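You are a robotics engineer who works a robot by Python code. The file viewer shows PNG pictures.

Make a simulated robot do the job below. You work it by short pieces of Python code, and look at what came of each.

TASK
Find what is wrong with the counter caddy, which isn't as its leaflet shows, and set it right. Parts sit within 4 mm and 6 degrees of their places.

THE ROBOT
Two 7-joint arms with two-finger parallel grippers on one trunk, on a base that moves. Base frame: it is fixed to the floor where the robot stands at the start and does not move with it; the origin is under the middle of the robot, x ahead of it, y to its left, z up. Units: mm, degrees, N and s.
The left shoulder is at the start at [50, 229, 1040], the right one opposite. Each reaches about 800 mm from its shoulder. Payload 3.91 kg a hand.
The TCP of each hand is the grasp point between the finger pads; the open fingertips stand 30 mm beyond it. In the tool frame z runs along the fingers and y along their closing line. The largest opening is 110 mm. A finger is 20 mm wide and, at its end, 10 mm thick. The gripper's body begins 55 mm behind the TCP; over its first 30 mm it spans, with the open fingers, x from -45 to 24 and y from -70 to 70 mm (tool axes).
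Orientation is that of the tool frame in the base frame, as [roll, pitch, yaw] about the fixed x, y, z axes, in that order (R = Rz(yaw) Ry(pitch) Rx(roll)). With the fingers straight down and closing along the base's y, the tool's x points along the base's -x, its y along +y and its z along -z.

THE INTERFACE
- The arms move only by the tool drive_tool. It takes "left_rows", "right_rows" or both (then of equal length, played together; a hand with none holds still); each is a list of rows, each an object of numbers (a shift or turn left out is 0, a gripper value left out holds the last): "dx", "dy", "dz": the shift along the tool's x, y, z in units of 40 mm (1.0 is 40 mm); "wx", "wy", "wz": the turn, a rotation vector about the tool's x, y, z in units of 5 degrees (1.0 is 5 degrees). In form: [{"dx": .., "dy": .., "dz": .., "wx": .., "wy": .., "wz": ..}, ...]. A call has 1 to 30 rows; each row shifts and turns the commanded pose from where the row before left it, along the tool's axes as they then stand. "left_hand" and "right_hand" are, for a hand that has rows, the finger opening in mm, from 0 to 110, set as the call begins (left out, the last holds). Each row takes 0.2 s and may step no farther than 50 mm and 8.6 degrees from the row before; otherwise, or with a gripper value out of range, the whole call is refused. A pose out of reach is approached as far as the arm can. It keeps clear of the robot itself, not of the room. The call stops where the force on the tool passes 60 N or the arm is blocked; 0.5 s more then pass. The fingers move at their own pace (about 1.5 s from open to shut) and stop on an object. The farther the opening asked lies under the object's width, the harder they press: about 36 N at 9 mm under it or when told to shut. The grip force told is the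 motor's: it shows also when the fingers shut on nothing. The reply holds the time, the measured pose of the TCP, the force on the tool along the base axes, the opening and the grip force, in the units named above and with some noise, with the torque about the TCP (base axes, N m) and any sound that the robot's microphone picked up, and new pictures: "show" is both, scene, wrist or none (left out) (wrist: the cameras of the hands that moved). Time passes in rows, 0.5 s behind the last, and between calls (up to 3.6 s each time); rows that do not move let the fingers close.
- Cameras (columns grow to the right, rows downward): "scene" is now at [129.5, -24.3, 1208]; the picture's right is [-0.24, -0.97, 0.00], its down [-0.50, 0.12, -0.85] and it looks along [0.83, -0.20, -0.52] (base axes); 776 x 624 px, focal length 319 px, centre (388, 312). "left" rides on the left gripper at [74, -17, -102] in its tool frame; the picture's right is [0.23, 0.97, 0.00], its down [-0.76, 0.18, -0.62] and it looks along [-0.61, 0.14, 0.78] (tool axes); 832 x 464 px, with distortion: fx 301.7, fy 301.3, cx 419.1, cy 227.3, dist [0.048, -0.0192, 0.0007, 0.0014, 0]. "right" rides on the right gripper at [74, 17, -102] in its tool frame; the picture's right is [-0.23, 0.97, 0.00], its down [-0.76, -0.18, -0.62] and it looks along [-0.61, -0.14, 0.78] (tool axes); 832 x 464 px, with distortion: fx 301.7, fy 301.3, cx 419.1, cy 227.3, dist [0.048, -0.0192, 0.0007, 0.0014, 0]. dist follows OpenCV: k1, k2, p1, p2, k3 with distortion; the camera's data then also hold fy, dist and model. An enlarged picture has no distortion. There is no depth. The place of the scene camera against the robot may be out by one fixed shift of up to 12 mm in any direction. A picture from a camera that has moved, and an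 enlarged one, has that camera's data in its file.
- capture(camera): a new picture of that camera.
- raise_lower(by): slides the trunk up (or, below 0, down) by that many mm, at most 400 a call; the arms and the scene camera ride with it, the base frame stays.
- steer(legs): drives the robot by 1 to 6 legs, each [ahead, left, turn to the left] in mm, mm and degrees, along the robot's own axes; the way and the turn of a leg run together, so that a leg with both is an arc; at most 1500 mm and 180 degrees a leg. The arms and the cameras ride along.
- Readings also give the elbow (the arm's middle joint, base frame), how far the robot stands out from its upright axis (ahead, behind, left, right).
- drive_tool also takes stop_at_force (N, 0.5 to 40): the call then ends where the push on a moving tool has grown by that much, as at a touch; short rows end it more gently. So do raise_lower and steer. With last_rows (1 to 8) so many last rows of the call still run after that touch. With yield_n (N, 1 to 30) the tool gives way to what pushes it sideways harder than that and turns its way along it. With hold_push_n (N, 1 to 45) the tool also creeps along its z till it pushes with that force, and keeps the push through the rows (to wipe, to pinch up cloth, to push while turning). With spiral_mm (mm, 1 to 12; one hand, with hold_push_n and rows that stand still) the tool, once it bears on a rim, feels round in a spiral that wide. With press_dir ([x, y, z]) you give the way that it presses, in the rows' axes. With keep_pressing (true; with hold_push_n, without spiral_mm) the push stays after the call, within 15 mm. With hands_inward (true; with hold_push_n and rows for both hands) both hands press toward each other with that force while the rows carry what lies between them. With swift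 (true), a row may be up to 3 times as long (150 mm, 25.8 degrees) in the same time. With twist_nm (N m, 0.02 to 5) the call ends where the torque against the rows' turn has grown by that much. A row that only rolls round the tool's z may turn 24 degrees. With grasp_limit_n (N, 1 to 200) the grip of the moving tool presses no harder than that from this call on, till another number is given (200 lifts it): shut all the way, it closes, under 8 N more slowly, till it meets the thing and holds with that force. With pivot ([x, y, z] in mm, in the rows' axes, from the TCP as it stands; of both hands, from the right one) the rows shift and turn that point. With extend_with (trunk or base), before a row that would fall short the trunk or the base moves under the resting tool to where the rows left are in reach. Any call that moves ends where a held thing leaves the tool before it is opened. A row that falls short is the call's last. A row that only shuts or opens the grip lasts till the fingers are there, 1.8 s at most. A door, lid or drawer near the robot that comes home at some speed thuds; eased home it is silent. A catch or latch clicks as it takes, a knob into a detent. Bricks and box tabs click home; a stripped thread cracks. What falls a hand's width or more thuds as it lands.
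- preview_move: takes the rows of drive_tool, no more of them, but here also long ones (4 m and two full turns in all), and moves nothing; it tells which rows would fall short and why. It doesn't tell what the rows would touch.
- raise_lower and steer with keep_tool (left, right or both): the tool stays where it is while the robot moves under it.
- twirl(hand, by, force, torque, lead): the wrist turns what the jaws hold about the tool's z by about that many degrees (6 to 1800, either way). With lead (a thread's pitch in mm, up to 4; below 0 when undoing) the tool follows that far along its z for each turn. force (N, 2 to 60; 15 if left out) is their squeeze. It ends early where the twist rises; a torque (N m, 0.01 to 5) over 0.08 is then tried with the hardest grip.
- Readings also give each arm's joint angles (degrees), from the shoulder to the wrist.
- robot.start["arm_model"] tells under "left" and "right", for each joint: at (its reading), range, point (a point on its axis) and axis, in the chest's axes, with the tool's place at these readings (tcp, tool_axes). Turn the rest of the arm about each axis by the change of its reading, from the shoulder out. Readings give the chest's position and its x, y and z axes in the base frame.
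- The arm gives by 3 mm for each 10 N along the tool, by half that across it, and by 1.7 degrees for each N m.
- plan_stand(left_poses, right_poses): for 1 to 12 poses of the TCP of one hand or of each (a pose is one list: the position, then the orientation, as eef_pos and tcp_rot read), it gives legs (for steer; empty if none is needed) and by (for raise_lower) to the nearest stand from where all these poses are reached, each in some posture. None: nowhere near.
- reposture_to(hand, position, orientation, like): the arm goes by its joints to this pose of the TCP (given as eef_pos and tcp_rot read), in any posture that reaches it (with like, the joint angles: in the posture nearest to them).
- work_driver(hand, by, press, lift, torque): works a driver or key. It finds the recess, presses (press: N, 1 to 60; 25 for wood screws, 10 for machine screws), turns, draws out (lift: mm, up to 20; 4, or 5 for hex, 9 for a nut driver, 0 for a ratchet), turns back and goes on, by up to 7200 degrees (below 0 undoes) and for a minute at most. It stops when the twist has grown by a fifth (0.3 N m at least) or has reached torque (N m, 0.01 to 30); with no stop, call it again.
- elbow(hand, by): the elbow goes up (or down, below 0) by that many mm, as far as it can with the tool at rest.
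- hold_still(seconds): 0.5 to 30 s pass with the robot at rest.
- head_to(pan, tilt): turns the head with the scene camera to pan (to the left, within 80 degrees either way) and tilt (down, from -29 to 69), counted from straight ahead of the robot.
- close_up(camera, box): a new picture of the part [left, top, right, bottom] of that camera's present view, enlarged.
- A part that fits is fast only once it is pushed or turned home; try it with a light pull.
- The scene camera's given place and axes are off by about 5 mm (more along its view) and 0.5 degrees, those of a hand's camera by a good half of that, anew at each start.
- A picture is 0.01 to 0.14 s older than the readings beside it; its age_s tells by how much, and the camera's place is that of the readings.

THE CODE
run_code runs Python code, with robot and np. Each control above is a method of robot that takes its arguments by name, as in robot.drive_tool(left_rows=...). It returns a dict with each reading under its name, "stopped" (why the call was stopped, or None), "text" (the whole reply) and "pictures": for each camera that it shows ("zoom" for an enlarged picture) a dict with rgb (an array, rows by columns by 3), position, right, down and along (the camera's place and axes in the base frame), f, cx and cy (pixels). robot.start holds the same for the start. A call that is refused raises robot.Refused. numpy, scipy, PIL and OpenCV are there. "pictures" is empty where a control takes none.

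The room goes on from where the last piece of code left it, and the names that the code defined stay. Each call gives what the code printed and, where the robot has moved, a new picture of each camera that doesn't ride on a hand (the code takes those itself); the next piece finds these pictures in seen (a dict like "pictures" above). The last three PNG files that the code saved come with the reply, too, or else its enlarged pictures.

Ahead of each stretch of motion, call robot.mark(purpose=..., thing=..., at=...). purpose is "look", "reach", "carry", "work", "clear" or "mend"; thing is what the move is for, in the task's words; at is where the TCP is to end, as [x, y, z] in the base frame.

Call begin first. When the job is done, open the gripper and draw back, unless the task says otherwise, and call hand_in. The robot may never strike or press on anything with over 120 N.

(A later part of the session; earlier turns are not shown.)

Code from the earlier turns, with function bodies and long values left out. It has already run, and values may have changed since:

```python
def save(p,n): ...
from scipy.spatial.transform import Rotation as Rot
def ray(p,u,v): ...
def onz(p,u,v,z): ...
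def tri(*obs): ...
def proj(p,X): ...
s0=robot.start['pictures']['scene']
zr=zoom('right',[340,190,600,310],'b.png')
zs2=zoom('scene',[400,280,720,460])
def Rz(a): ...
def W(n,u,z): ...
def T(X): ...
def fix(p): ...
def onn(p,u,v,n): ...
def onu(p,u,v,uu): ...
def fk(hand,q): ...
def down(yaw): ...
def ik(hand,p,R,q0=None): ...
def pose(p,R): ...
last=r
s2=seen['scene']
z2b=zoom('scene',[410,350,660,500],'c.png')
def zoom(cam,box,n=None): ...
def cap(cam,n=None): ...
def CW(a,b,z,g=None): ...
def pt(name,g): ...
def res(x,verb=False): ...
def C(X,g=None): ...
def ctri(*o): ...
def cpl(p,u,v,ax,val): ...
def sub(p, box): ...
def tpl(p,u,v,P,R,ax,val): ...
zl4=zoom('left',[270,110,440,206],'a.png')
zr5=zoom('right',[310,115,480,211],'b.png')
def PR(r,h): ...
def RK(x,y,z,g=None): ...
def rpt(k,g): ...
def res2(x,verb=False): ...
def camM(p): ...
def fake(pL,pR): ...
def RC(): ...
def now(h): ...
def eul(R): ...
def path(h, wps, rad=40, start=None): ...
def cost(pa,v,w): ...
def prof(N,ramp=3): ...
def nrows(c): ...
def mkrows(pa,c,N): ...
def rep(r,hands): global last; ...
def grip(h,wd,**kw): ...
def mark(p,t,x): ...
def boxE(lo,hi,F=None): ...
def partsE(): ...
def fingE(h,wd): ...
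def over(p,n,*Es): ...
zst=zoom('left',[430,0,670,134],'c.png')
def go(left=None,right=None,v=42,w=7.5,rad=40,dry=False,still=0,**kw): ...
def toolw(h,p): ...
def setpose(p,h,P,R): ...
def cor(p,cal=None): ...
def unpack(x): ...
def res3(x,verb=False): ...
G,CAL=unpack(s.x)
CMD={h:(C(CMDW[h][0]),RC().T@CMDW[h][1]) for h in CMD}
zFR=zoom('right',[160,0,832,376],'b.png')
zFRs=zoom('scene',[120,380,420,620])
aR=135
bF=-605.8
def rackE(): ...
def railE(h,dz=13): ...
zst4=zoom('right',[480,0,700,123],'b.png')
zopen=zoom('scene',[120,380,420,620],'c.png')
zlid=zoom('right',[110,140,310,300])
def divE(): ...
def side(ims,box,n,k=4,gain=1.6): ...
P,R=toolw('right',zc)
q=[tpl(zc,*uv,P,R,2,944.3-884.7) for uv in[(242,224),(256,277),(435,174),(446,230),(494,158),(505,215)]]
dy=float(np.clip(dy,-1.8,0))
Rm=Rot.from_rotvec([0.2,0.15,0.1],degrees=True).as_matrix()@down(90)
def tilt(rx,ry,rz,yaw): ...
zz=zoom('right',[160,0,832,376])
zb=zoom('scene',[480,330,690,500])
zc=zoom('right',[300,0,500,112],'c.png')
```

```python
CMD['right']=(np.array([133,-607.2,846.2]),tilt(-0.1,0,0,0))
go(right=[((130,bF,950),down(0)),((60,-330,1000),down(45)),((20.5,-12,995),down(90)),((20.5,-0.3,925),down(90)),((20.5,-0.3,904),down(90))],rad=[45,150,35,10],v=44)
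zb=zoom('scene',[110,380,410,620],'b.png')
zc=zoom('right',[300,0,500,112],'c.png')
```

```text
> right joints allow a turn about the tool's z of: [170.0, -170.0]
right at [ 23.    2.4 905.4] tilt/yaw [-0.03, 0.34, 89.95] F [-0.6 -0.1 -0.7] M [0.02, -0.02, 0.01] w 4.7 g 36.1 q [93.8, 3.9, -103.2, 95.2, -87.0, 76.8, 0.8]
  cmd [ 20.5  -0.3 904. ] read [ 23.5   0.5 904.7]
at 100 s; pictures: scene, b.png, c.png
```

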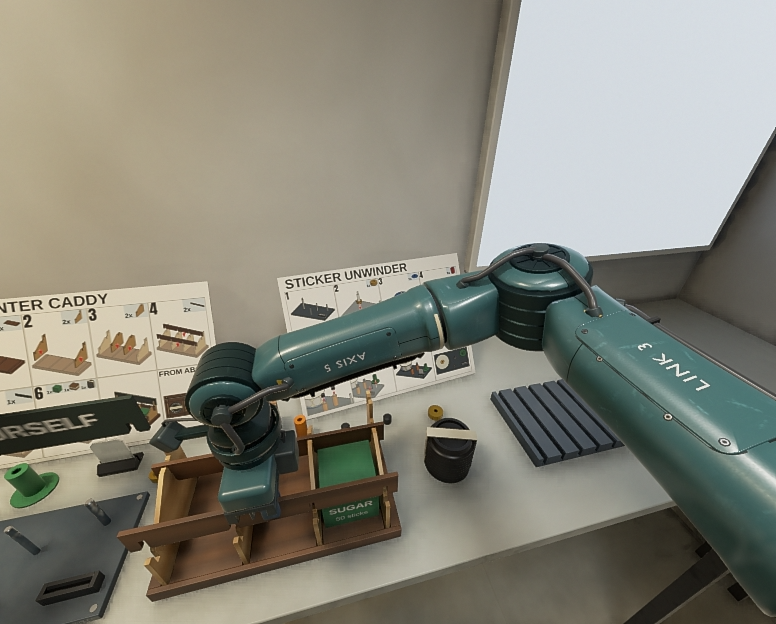

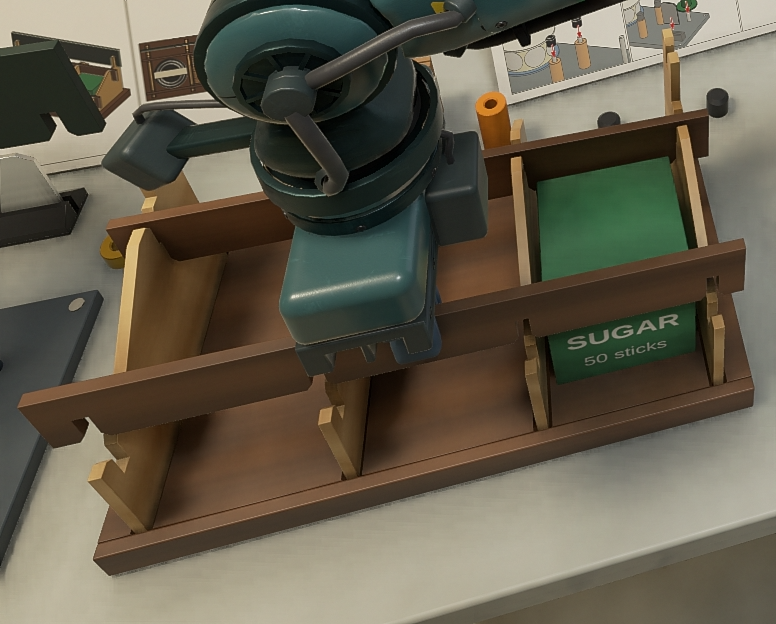

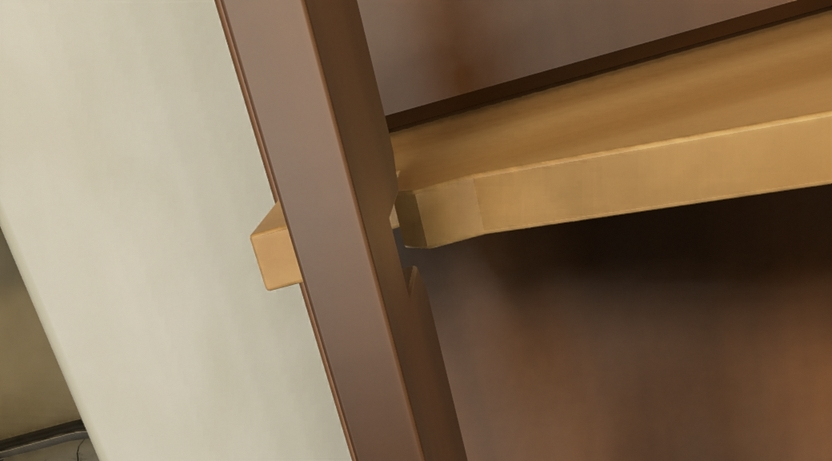

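```python
P,R=toolw('right',zc)
q=np.array([tpl(zc,*uv,P,R,2,60) for uv in[(251,237),(267,290),(413,192),(427,247)]]); print(q)
dy=np.mean([q[:2,1].mean()+13.2,q[2:,1].mean()-6]); dx=q[:,0].mean()-49.9; print(dy,dx)
Rm=tilt(0,0.3,0,90); p0=np.array([23.1,1.4,905.2]); CMD['right']=(p0,Rm)
t=p0+Rm@np.array([np.clip(dx,-1.5,0.3)-0.3,dy,60])-down(90)@np.array([0,0,60]); print(t)
r=go(right=[((t[0],t[1],901),down(90)),((t[0],t[1],854),down(90))],v=6,rad=2,stop_at_force=10)
zb=zoom('scene',[120,380,420,620],'b.png'); over(zb,'a.png',partsE()[:24])
zc=zoom('right',[300,0,500,112],'c.png')
```

```text
[[ 52.9 -15.7  60. ]
 [ 47.3 -15.8  60. ]
 [ 53.    3.3  60. ]
 [ 47.4   3.4  60. ]]
-2.5817952634327668 0.23470912086715146
[ 20.2   1.3 905.2]
  > right joints allow a turn about the tool's z of: [170.0, -170.0]
right at [ 20.1   2.7 857.4] tilt/yaw [-0.02, -0.18, 89.96] F [-3.4 -2.7  7.5] M [-0.29, 0.11, 0.02] w 4.7 g 36.1 q [89.2, 2.6, -107.3, 93.4, -92.1, 72.9, 1.5]
  cmd [ 20.2   1.3 854. ] read [ 22.5   0.9 856.9]
at 102 s; pictures: scene, b.png, a.png, c.png
```

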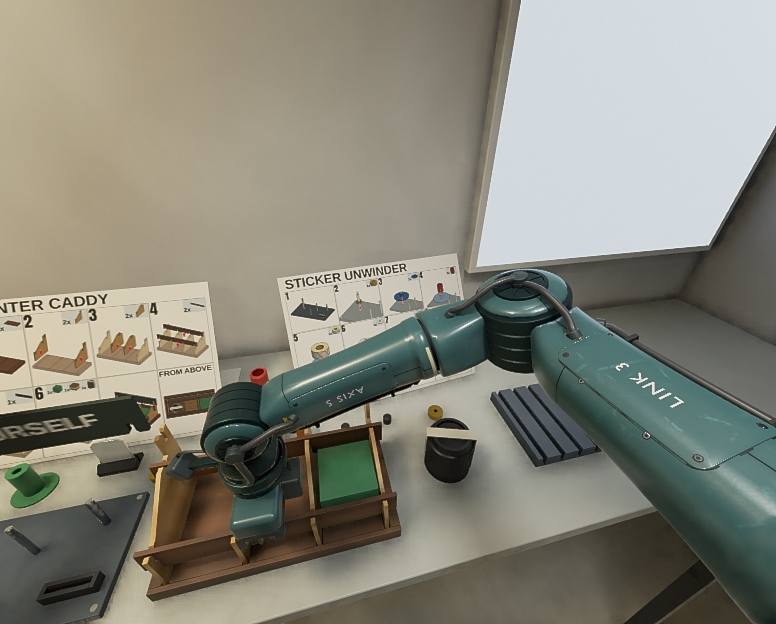

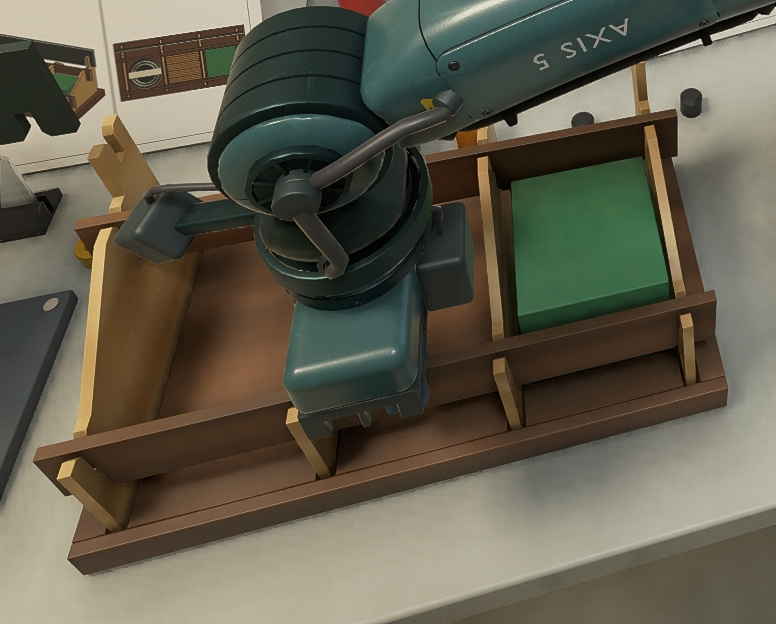

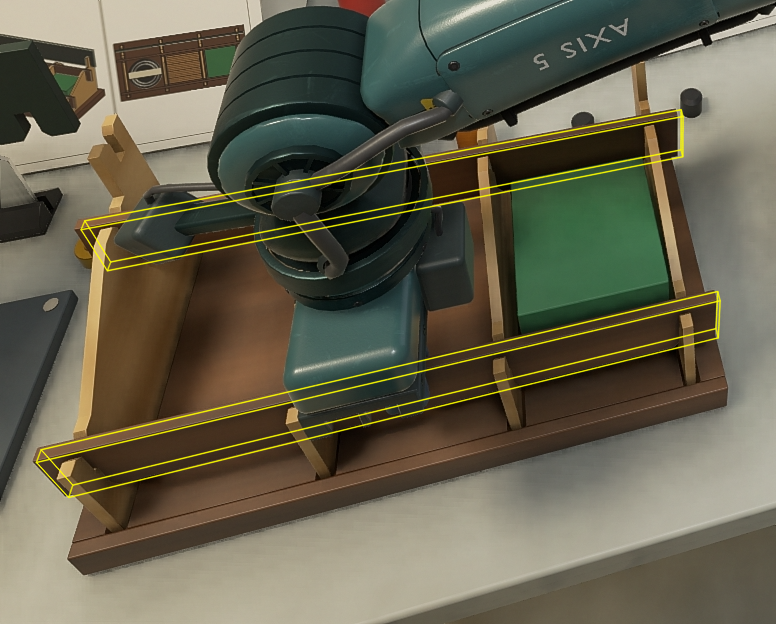

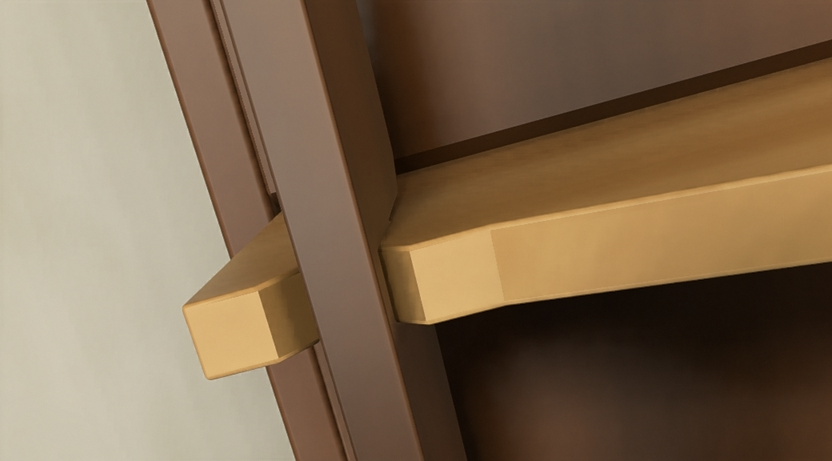

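```python
def lean(p):
    return p
mark('work','front rail of the counter caddy',(19.6,-0.5,857))
p=CMD['right'][0]
r=go(right=[(p+[-0.6,-3.0,1.5],down(90))],v=3,still=2)
zb=zoom('scene',[120,380,420,620],'b.png')
def panE():
    E=[]
    for b in(-149.7,-49.9,49.9,149.7): E+=boxE((7,b-2.65,784),(13.5,b+2.65,844.6))
    return E
over(zb,'a.png',partsE()[:24],panE()); over(zFRs,'c.png',partsE()[:24],panE())
```

```text
> right joints allow a turn about the tool's z of: [170.0, -170.0]
right at [ 20.7  -1.1 857.2] tilt/yaw [-0.12, -0.34, 89.93] F [-2.   0.8  4.6] M [-0.26, 0.09, 0.02] w 4.7 g 35.6 q [89.3, 3.0, -107.4, 93.9, -92.3, 72.8, 1.6]
  cmd [ 19.6  -1.7 855.5] read [ 22.8   0.4 856.9]
at 104 s; pictures: scene, b.png, a.png, c.png
```

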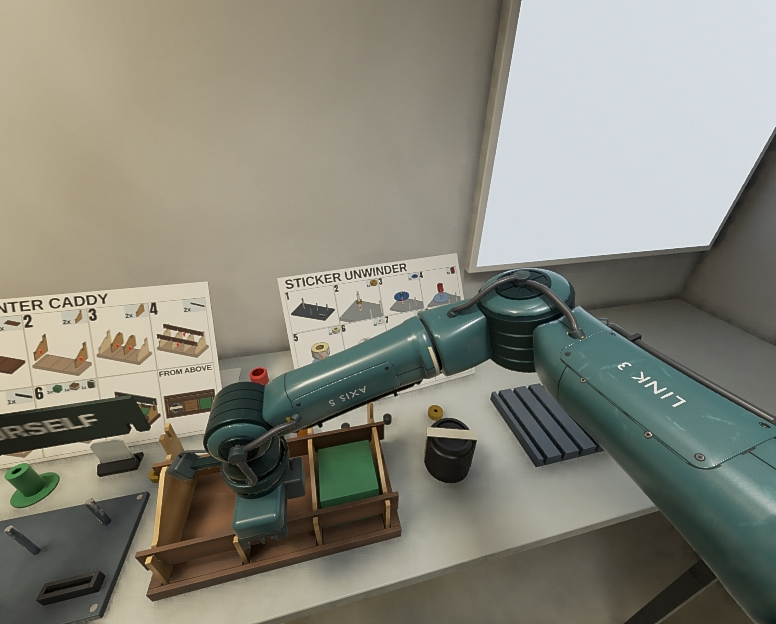

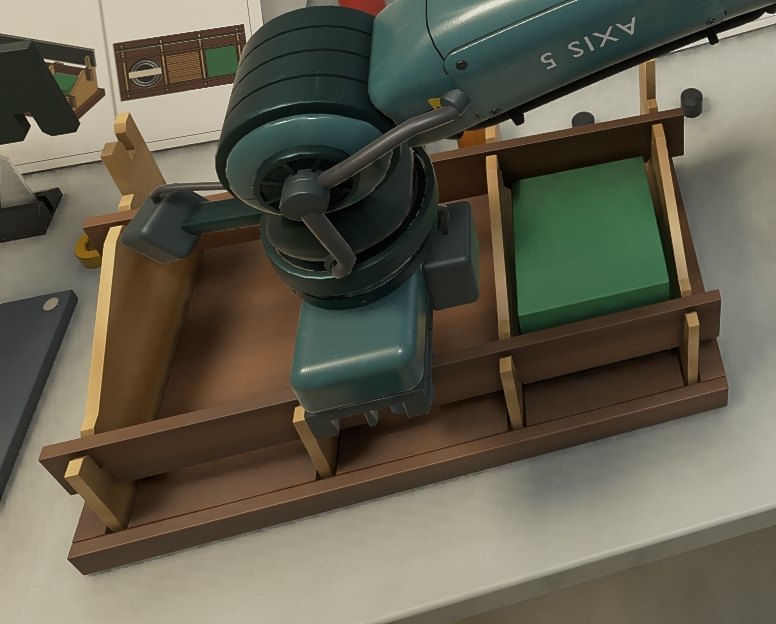

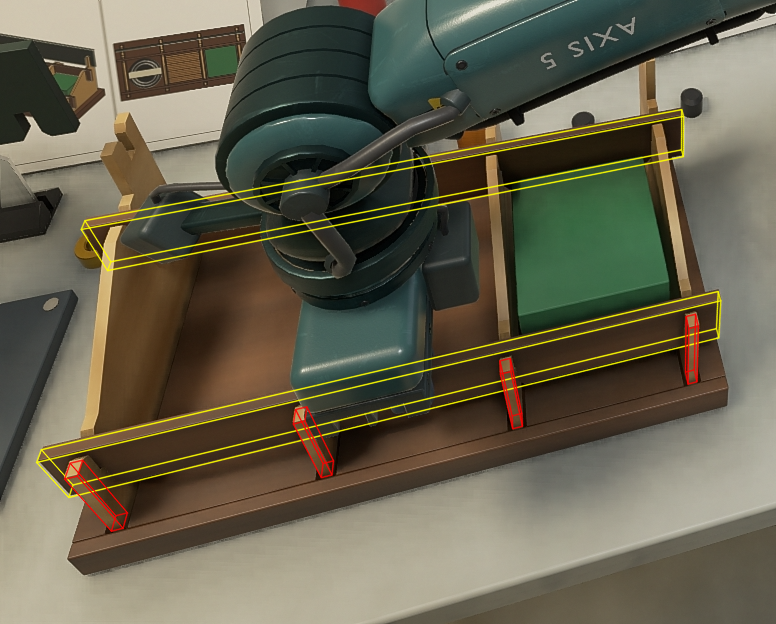

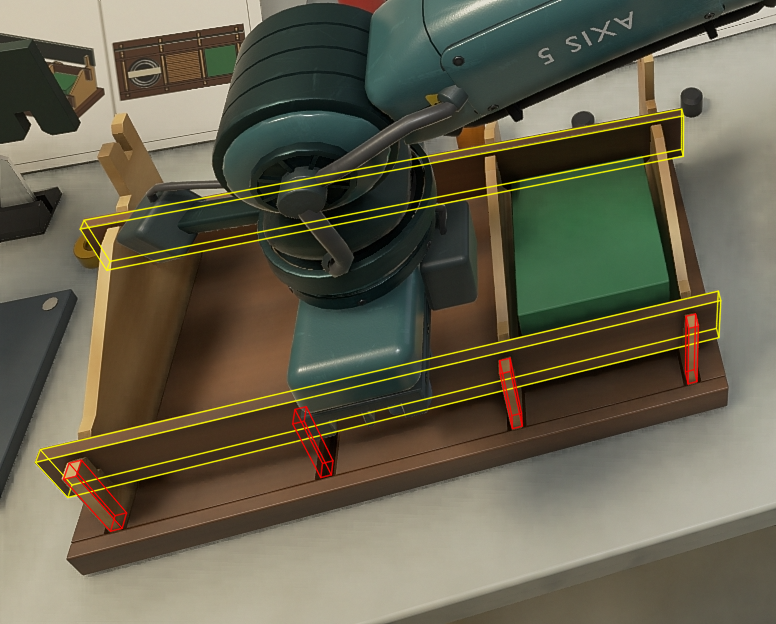

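```python
mark('clear','front rail of the counter caddy',(20,-1,940))
grip('right',24)
zb=zoom('scene',[120,380,420,620]); over(zb,'a.png',partsE()[:24],panE())
zl_s=zoom('scene',[405,410,500,490],'b.png')
save(zlid,'c.png')
print('band',ctri((z2b,207,363),(zs2,171,268),(zr,70,284),(zr5,244,236)),ctri((z2b,205,337),(zs2,177,255),(zr,51,305),(zr5,246,288)),ctri((z2b,52,351),(zs2,68,229),(zr5,516,258)),ctri((z2b,52,324),(zs2,77,218),(zr5,512,309)))
print('stir FR top',ctri((zst4,180,254),(zst,156,307),(zopen,403,140)),'BR top',ctri((zst4,692,134),(zst,446,383),(zl4,252,328),(zopen,405,57)),'FR bot',ctri((zst4,99,190),(zst,125,247),(zopen,411,195)))
print('BL top',ctri((zl4,524,384),(zopen,287,74)),'FL',cpl(zopen,264,165,2,826),cpl(zopen,286,218,2,G['zt']))
```

```text
> right joints allow a turn about the tool's z of: [170.0, -170.0]
right at [ 21.   -1.1 857.1] tilt/yaw [-0.13, -0.3, 89.94] F [ 0.3 -0.1 -0.2] M [-0.01, 0.0, -0.02] w 24.0 g 0.0 q [89.3, 3.0, -107.4, 93.9, -92.2, 72.8, 1.6]
band (array([  80. , -323.9,  839.9]), [0.3, 1.5, 1.2, 0.2]) (array([  95.6, -328.9,  841.2]), [0.9, 0.4, 0.4, 1.0]) (array([ 106.7, -242.6,  839.2]), [0.1, 0.0, 0.1]) (array([ 123.1, -247.7,  840.4]), [0.6, 0.8, 0.5])
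stir FR top (array([188.1,  17. , 815.6]), [0.7, 1.5, 1.7]) BR top (array([265.5,  17.8, 818.9]), [1.2, 0.9, 1.3, 0.6]) FR bot (array([185.8,  19.4, 759.3]), [0.9, 0.9, 0.1])
BL top (array([264.4, 103.2, 820.7]), [0.7, 0.7]) FL [180.9 102.1 826. ] [185.  104.1 761.7]
at 105 s; pictures: scene, a.png, b.png, c.png
```

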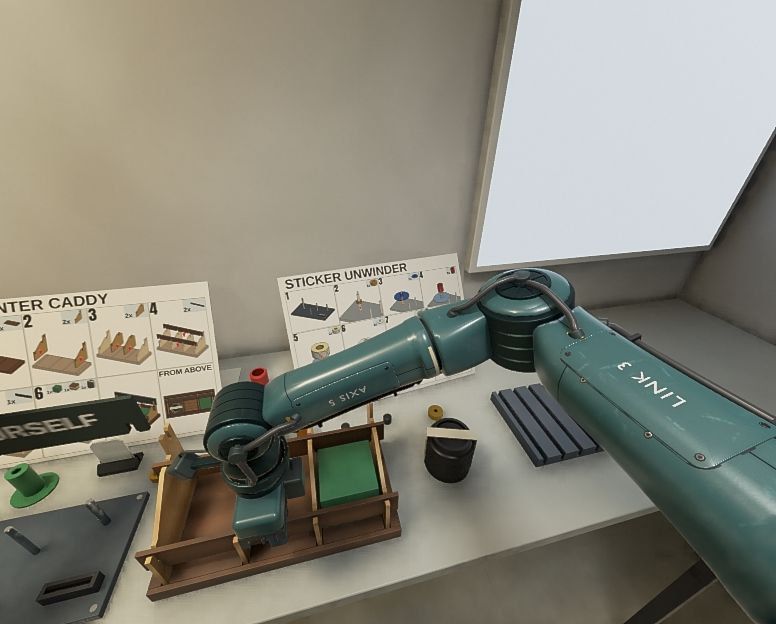

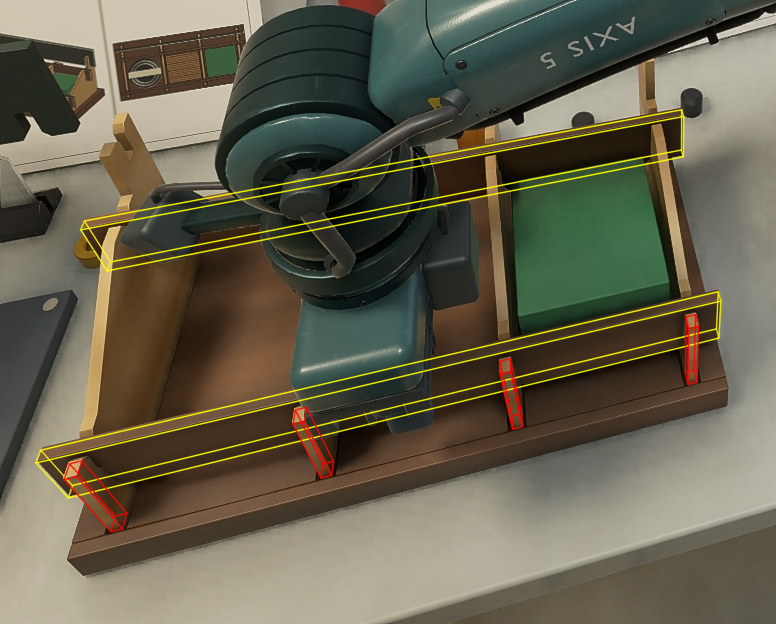

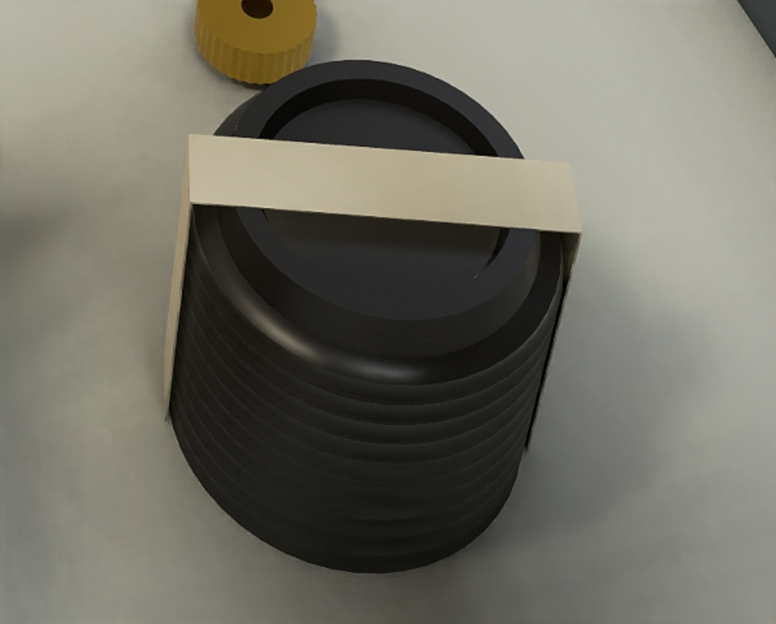

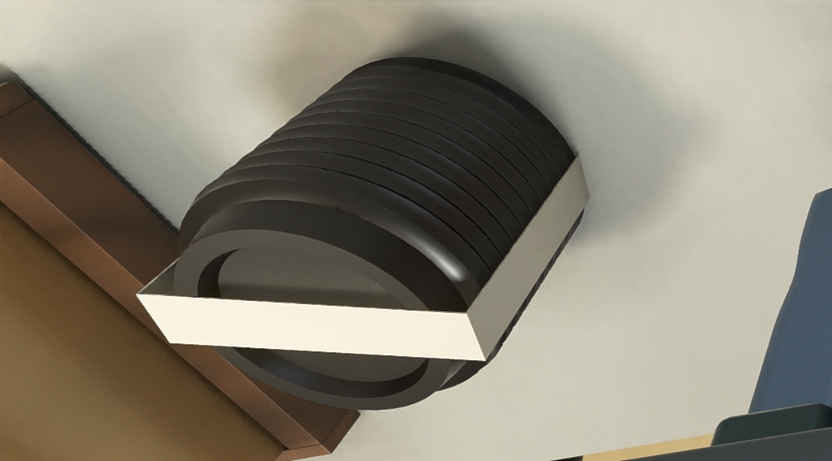

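```python
CMD['right']=(np.array([21.3,-0.6,856]),tilt(-0.1,-0.1,0,90))
print(now('left')[0],CMD['left'][0],eul(now('left')[1]))
LID=np.array([101.4,-285.8]); yL=-18.4
mark('carry','sign of the counter caddy',(142.4,-0.6,945))
go(left=[((135,250,1010),down(90)),((142.4,-1,1005),down(90)),((142.4,-1,990),down(90))],
   right=[((21,-1,955),down(90)),((75,-215,965),down(10)),((*LID,945),down(yL)),((*LID,895),down(yL))],rad=[35,40,30],v=36,right_hand=104)
zb=zoom('scene',[110,340,410,600],'a.png')
zoom('scene',[120,380,200,460],'b.png'); zoom('scene',[335,355,405,425],'c.png')
```

```text
[ 128.6  321.1 1011.7] [ 127.6  319.8 1010. ] [ 0.   0.1 90.1]
  > left joints allow a turn about the tool's z of: [140.0, -200.0]
  > right joints allow a turn about the tool's z of: [100.0, -240.0]
left at [143.9   0.3 989.7] tilt/yaw [0.02, -0.06, 90.14] F [ 0.   0.  -1.1] M [0.02, 0.0, -0.04] w 5.6 g 36.3 q [91.4, 20.8, -85.6, 84.6, 90.9, -95.0, -26.1]
right at [  99.8 -288.2  893.2] tilt/yaw [0.26, -0.08, -18.51] F [ 0.6  0.3 -0.4] M [0.01, 0.02, 0.01] w 103.9 g 0.1 q [97.5, 48.8, -111.2, 103.8, -88.7, 73.5, 72.5]
  cmd [142.4  -1.  990. ] read [144.   -0.2 991.1]
  cmd [ 101.4 -285.8  895. ] read [ 102. -290.  894.]
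at 110 s; pictures: scene, a.png, b.png, c.png
```

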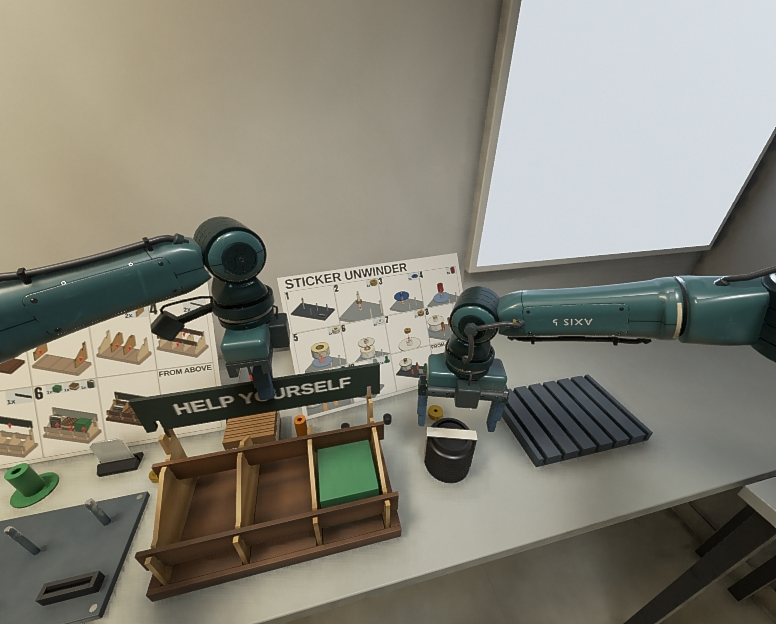

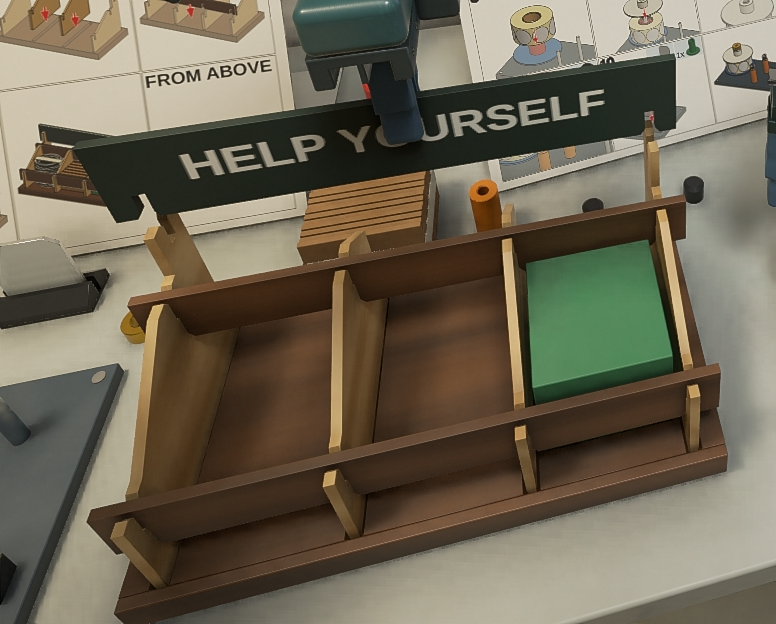

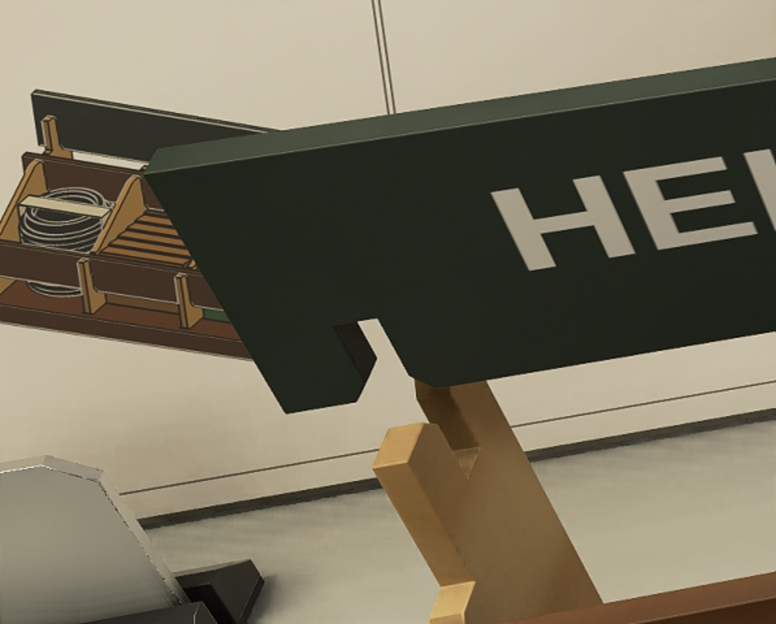

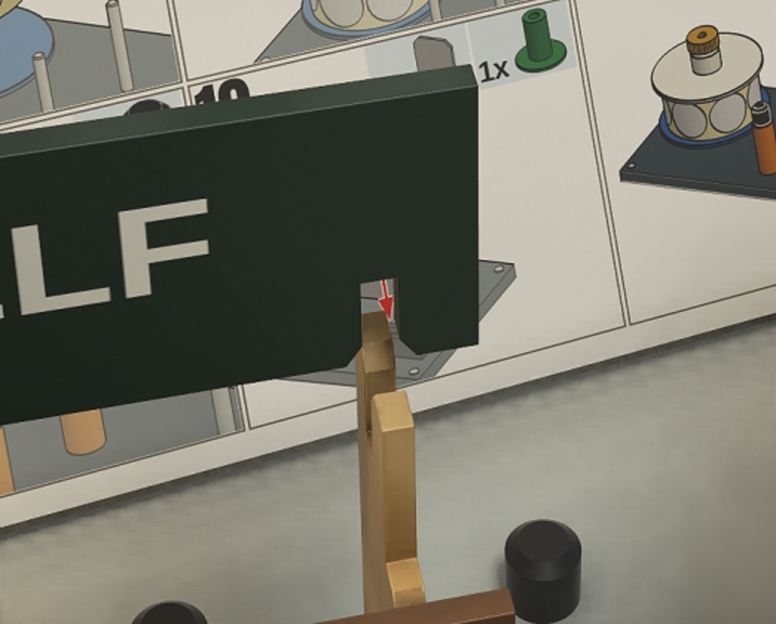

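```python
r=go(left=[((142.0,-1,986),down(90)),((142.0,-1,943),down(90))],v=6,rad=2,stop_at_force=8)
zb=zoom('scene',[120,380,420,620],'b.png'); over(zb,'a.png',partsE(),panE())
zst5=zoom('left',[430,0,730,168],'c.png')
```

```text
> left joints allow a turn about the tool's z of: [140.0, -200.0]
left at [144.    0.6 945.9] tilt/yaw [-0.06, -0.15, 90.01] F [ 2.8 -0.5  1.9] M [0.03, -0.1, -0.03] w 5.6 g 35.8 q [87.7, 21.2, -88.6, 85.1, 87.7, -90.3, -26.1]
  cmd [142.  -1. 943.] read [143.8  -0.2 947.1]
at 112 s; pictures: scene, b.png, a.png, c.png
```

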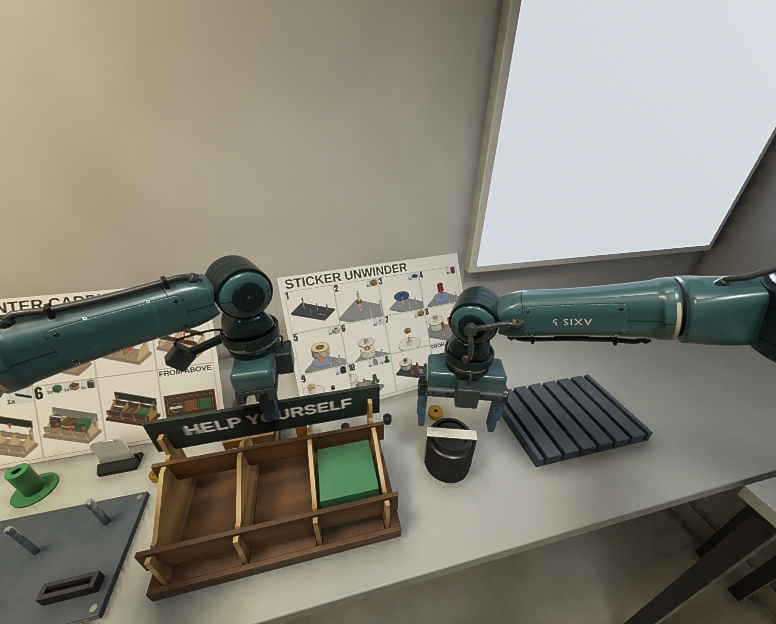

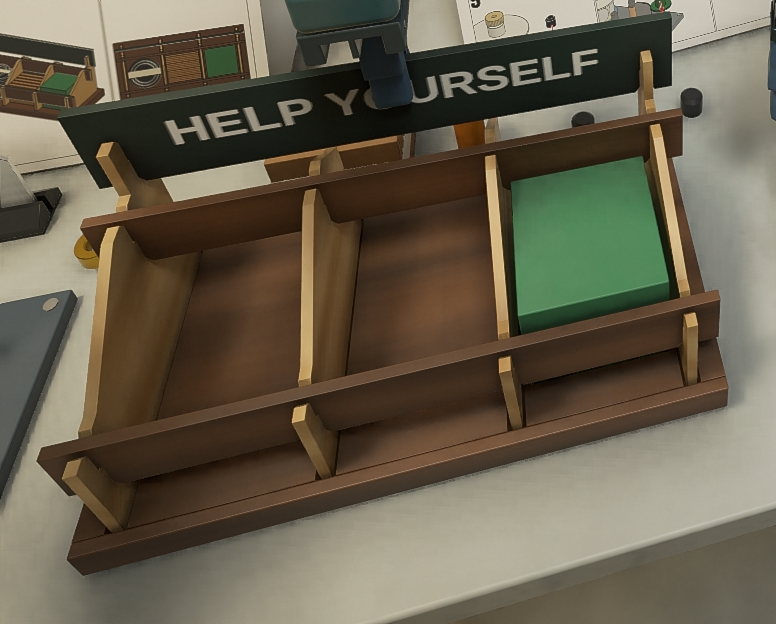

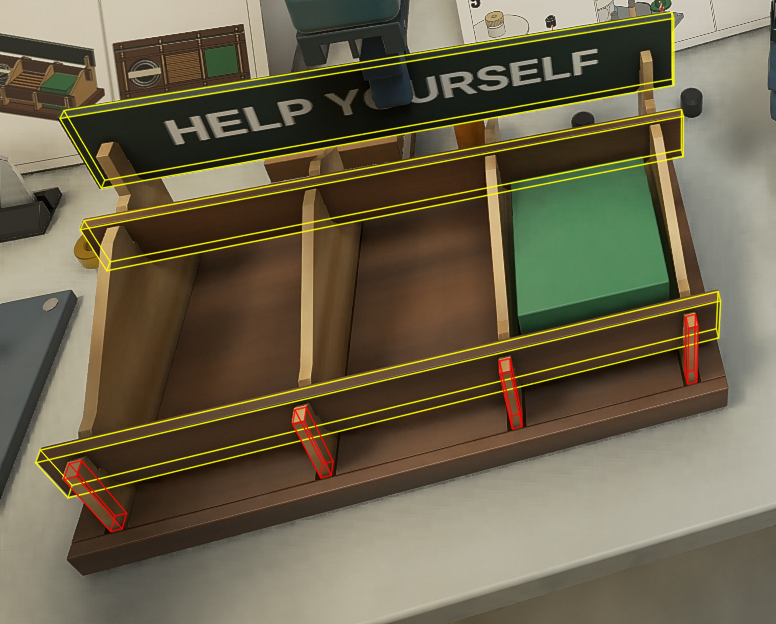

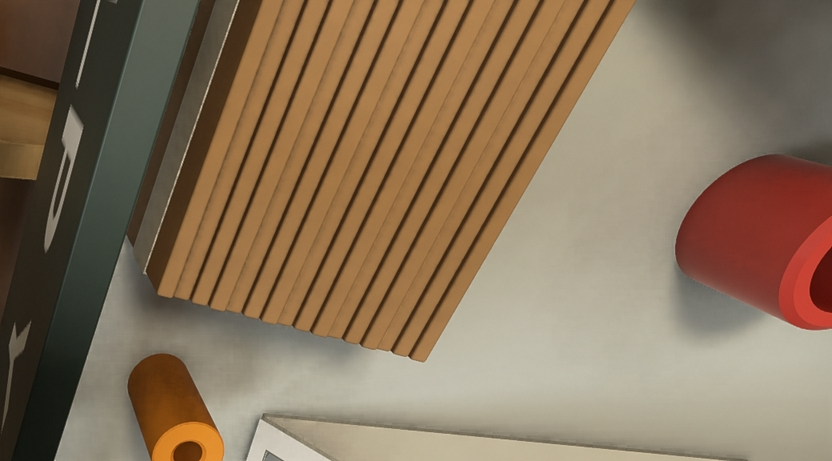

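```python
r=go(left=[((142.0,-2.0,941.8),down(90))],v=3)
mark('clear','sign of the counter caddy',(142,-2,1000))
grip('left',40)
zb=zoom('scene',[120,380,420,620]); over(zb,'a.png',partsE(),panE())
zh=zoom('scene',[150,245,350,430])
P,R=toolw('left',cap('left')); F=lambda x:P+R@np.array(x,float)
E=[(F((x,0,-200)),F((x,0,30))) for x in(-60,-45,100)]+[(F((-70,0,z)),F((110,0,z))) for z in(-55,-85,-110)]
over(zh,'b.png',E)
print('stir FR',ctri((zst5,159,295),(zst4,180,254),(zopen,403,140)),'BR',ctri((zst5,424,362),(zst4,692,134),(zopen,405,57)))
zz=zoom('right',[100,0,760,370],'c.png')
```

```text
> left joints allow a turn about the tool's z of: [140.0, -200.0]
left at [143.6  -0.5 945.6] tilt/yaw [-0.03, -0.09, 90.0] F [1.3 0.8 5.1] M [0.01, -0.04, -0.02] w 5.6 g 35.9 q [87.7, 20.9, -88.6, 84.9, 87.7, -90.3, -26.1]
  cmd [142.   -2.  941.8] read [143.5  -1.3 946.8]
  > left joints allow a turn about the tool's z of: [140.0, -200.0]
left at [143.7  -0.1 945.7] tilt/yaw [-0.06, 0.0, 90.05] F [-0.1 -0.8  0.4] M [0.0, -0.01, -0.01] w 40.7 g 0.0 q [87.7, 20.9, -88.5, 84.8, 87.8, -90.4, -26.2]
stir FR (array([188. ,  16.9, 815.5]), [1.4, 0.6, 1.7]) BR (array([265.9,  17.9, 818.7]), [0.5, 1.1, 0.7])
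at 114 s; pictures: scene, a.png, b.png, c.png
```

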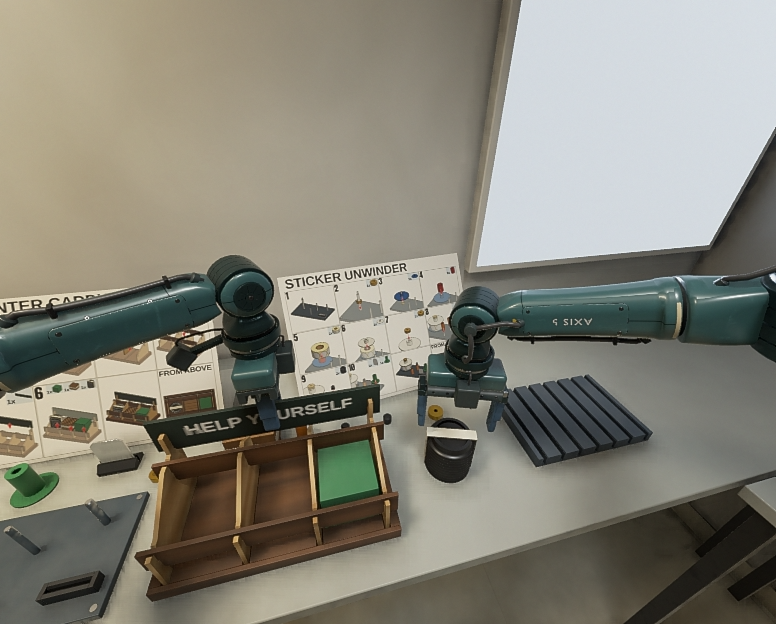

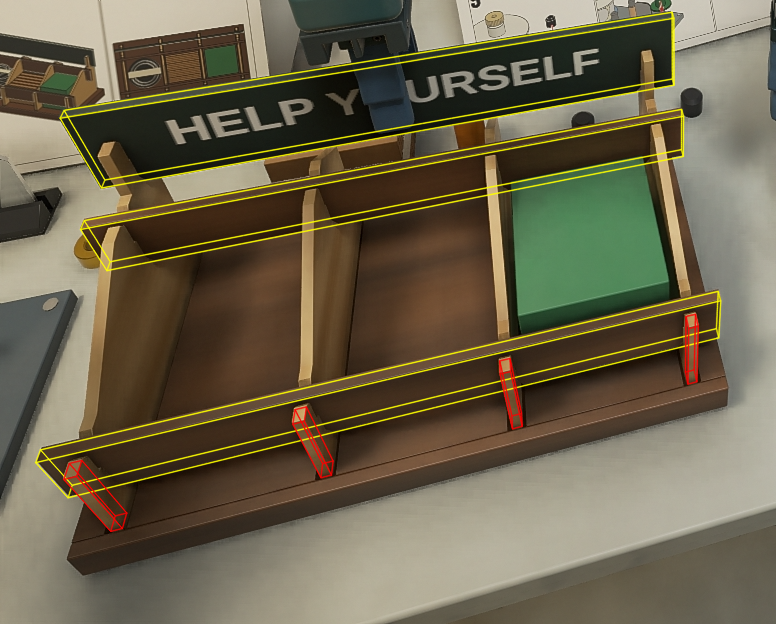

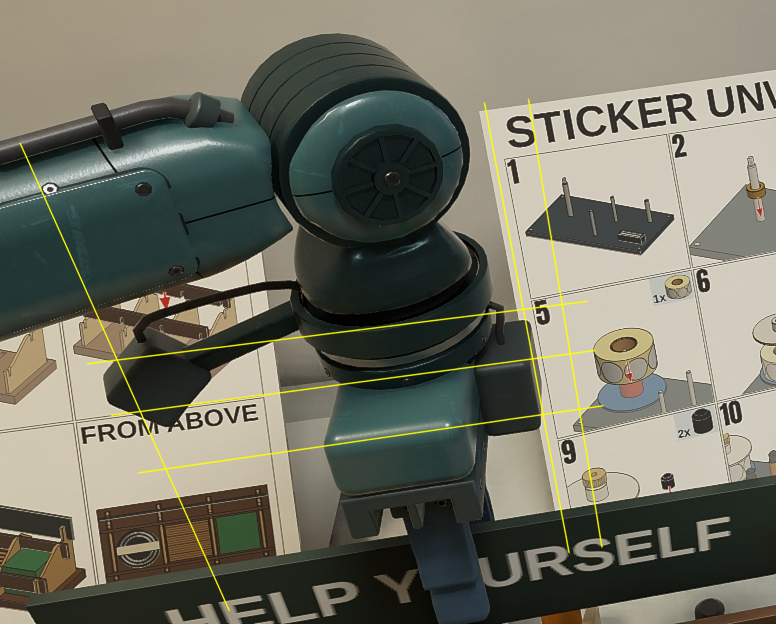

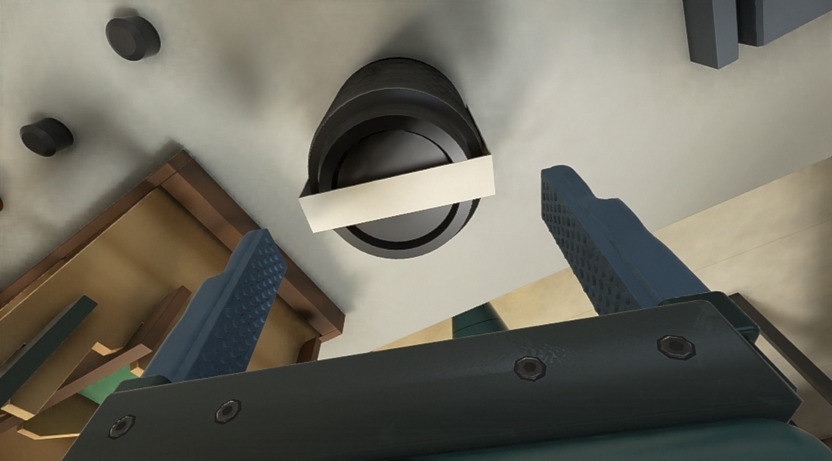

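```python
print('roller',ctri((zopen,465,103),(zst4,325,452),(zst5,187,452)))
CMD['left']=(CMD['left'][0]+[1.3,1.3,1.2],down(90))
mark('reach','stirrers for the counter caddy',(200,60.3,835))
go(left=[((143.3,-0.7,1008),down(90)),((190,45,1012),down(15)),((203,60.3,990),down(0.6)),((203,60.3,965),down(0.6))],rad=[15,20,10],v=36,left_hand=99)
zz=zoom('left',[100,0,760,370],'a.png')
zb=zoom('scene',[150,245,380,470],'b.png')
```

```text
roller (array([214.4, -25.7, 812.5]), [0.7, 0.6, 1.1])
  > left joints allow a turn about the tool's z of: [40.0, -300.0]
left at [203.5  59.9 964.7] tilt/yaw [0.12, 0.13, 0.55] F [-0.6 -0.3 -0.2] M [0.01, 0.03, -0.05] w 98.6 g 0.0 q [88.4, 23.1, -86.0, 71.8, 87.6, -92.9, -130.9]
  cmd [203.   60.3 965. ] read [203.9  60.8 965.8]
at 118 s; pictures: scene, a.png, b.png
```

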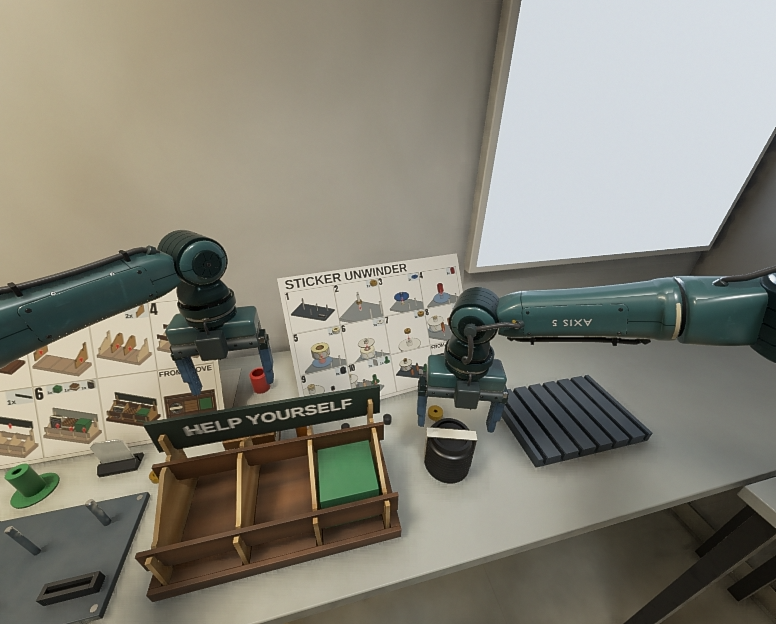

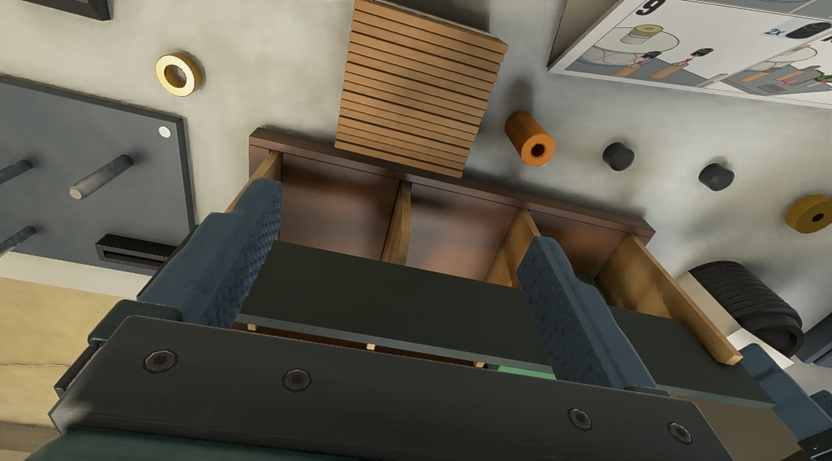

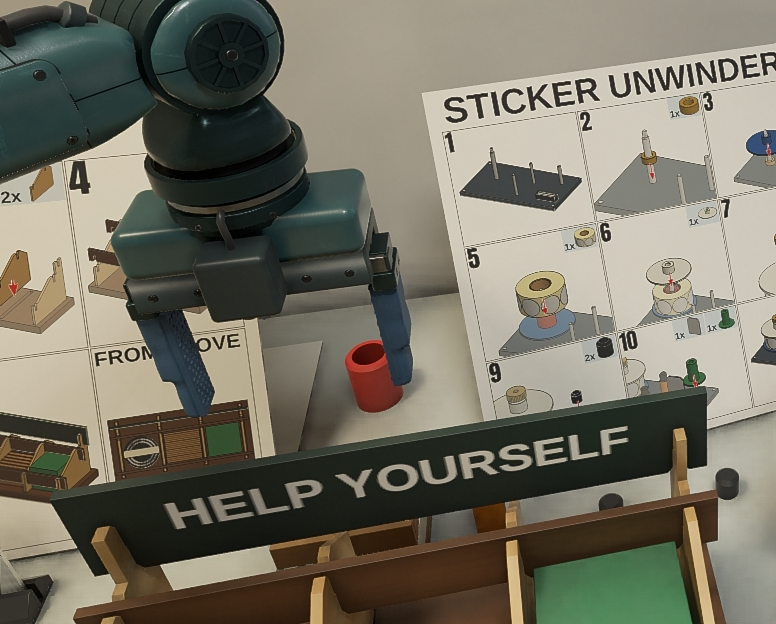

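```python
print('FR',ctri((zz,463,178),(zst5,159,295),(zst4,180,254),(zopen,403,140)),'BR',ctri((zz,508,45),(zst5,424,362),(zst4,692,134),(zopen,405,57)))
print('FL',ctri((zz,335,146),(zopen,264,165)),'BL',ctri((zz,355,8),(zopen,287,74),(zl4,524,384)))
print([cpl(zz,*uv,2,818) for uv in[(463,178),(508,45),(335,146),(355,8)]])
print('leaflet BR',ctri((zl4,595,311),(zopen,274,129)),'TR',ctri((s0,319,191),(s2,207,284)))
print('sign back top',cpl(zz,400,339,2,941.6))
```

```text
FR (array([186.8,  17. , 817.7]), [0.9, 1.7, 0.5, 1.9]) BR (array([266.1,  17.9, 818.5]), [0.1, 0.5, 1.1, 0.7])
FL (array([187.3, 105. , 818.3]), [0.2, 0.2]) BL (array([263.2, 103.1, 822.2]), [0.2, 0.8, 0.7])
[array([186.1,  16.6, 818. ]), array([266.1,  17.7, 818. ]), array([187.2, 104.8, 818. ]), array([262.7, 103.6, 818. ])]
leaflet BR (array([260.1, 122.9, 770.3]), [0.4, 0.4]) TR (array([ 407.5,  122.8, 1027.4]), [1.2, 1.2])
sign back top [149.   50.8 941.6]
at 118 s; pictures: none, as the robot has not moved
```

```python
r=go(left=[((200,60.7,835.5),down(0.3))],v=22)
grip('left',0,grasp_limit_n=30)
zs_a=zoom('left',[100,0,760,370],'a.png')
if 80<last['left_width']<92:
    mark('carry','stirrers for the counter caddy',(41,0,888))
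    r=go(left=[((200,60.7,865),down(0.3))],v=12)
    zs_b=zoom('left',[100,0,760,370],'b.png')
```

```text
> left joints allow a turn about the tool's z of: [40.0, -310.0]
left at [200.   61.  835.6] tilt/yaw [0.22, 0.09, 0.56] F [ 0.1 -0.9 -0.2] M [0.01, 0.03, 0.0] w 98.6 g 0.2 q [77.4, 21.6, -91.6, 67.9, 81.4, -80.1, -132.2]
  cmd [200.   60.7 835.5] read [200.1  61.1 835.9]
  > left joints allow a turn about the tool's z of: [40.0, -310.0]
left at [200.1  62.  835.3] tilt/yaw [0.26, 0.11, 0.31] F [ 0.9 -0.3  0.3] M [0.01, 0.03, 0.03] w 86.0 g 27.1 q [77.4, 21.6, -91.6, 67.9, 81.3, -80.1, -132.5]
  > left joints allow a turn about the tool's z of: [40.0, -310.0]
left at [200.4  62.4 865. ] tilt/yaw [0.23, 0.22, 0.26] F [-0.6  0.5 -1. ] M [-0.02, 0.05, -0.01] w 86.0 g 26.7 q [79.8, 22.5, -90.1, 70.1, 82.4, -83.3, -131.8]
  cmd [200.   60.7 865. ] read [200.3  61.4 866.3]
at 123 s; pictures: scene, a.png, b.png
```

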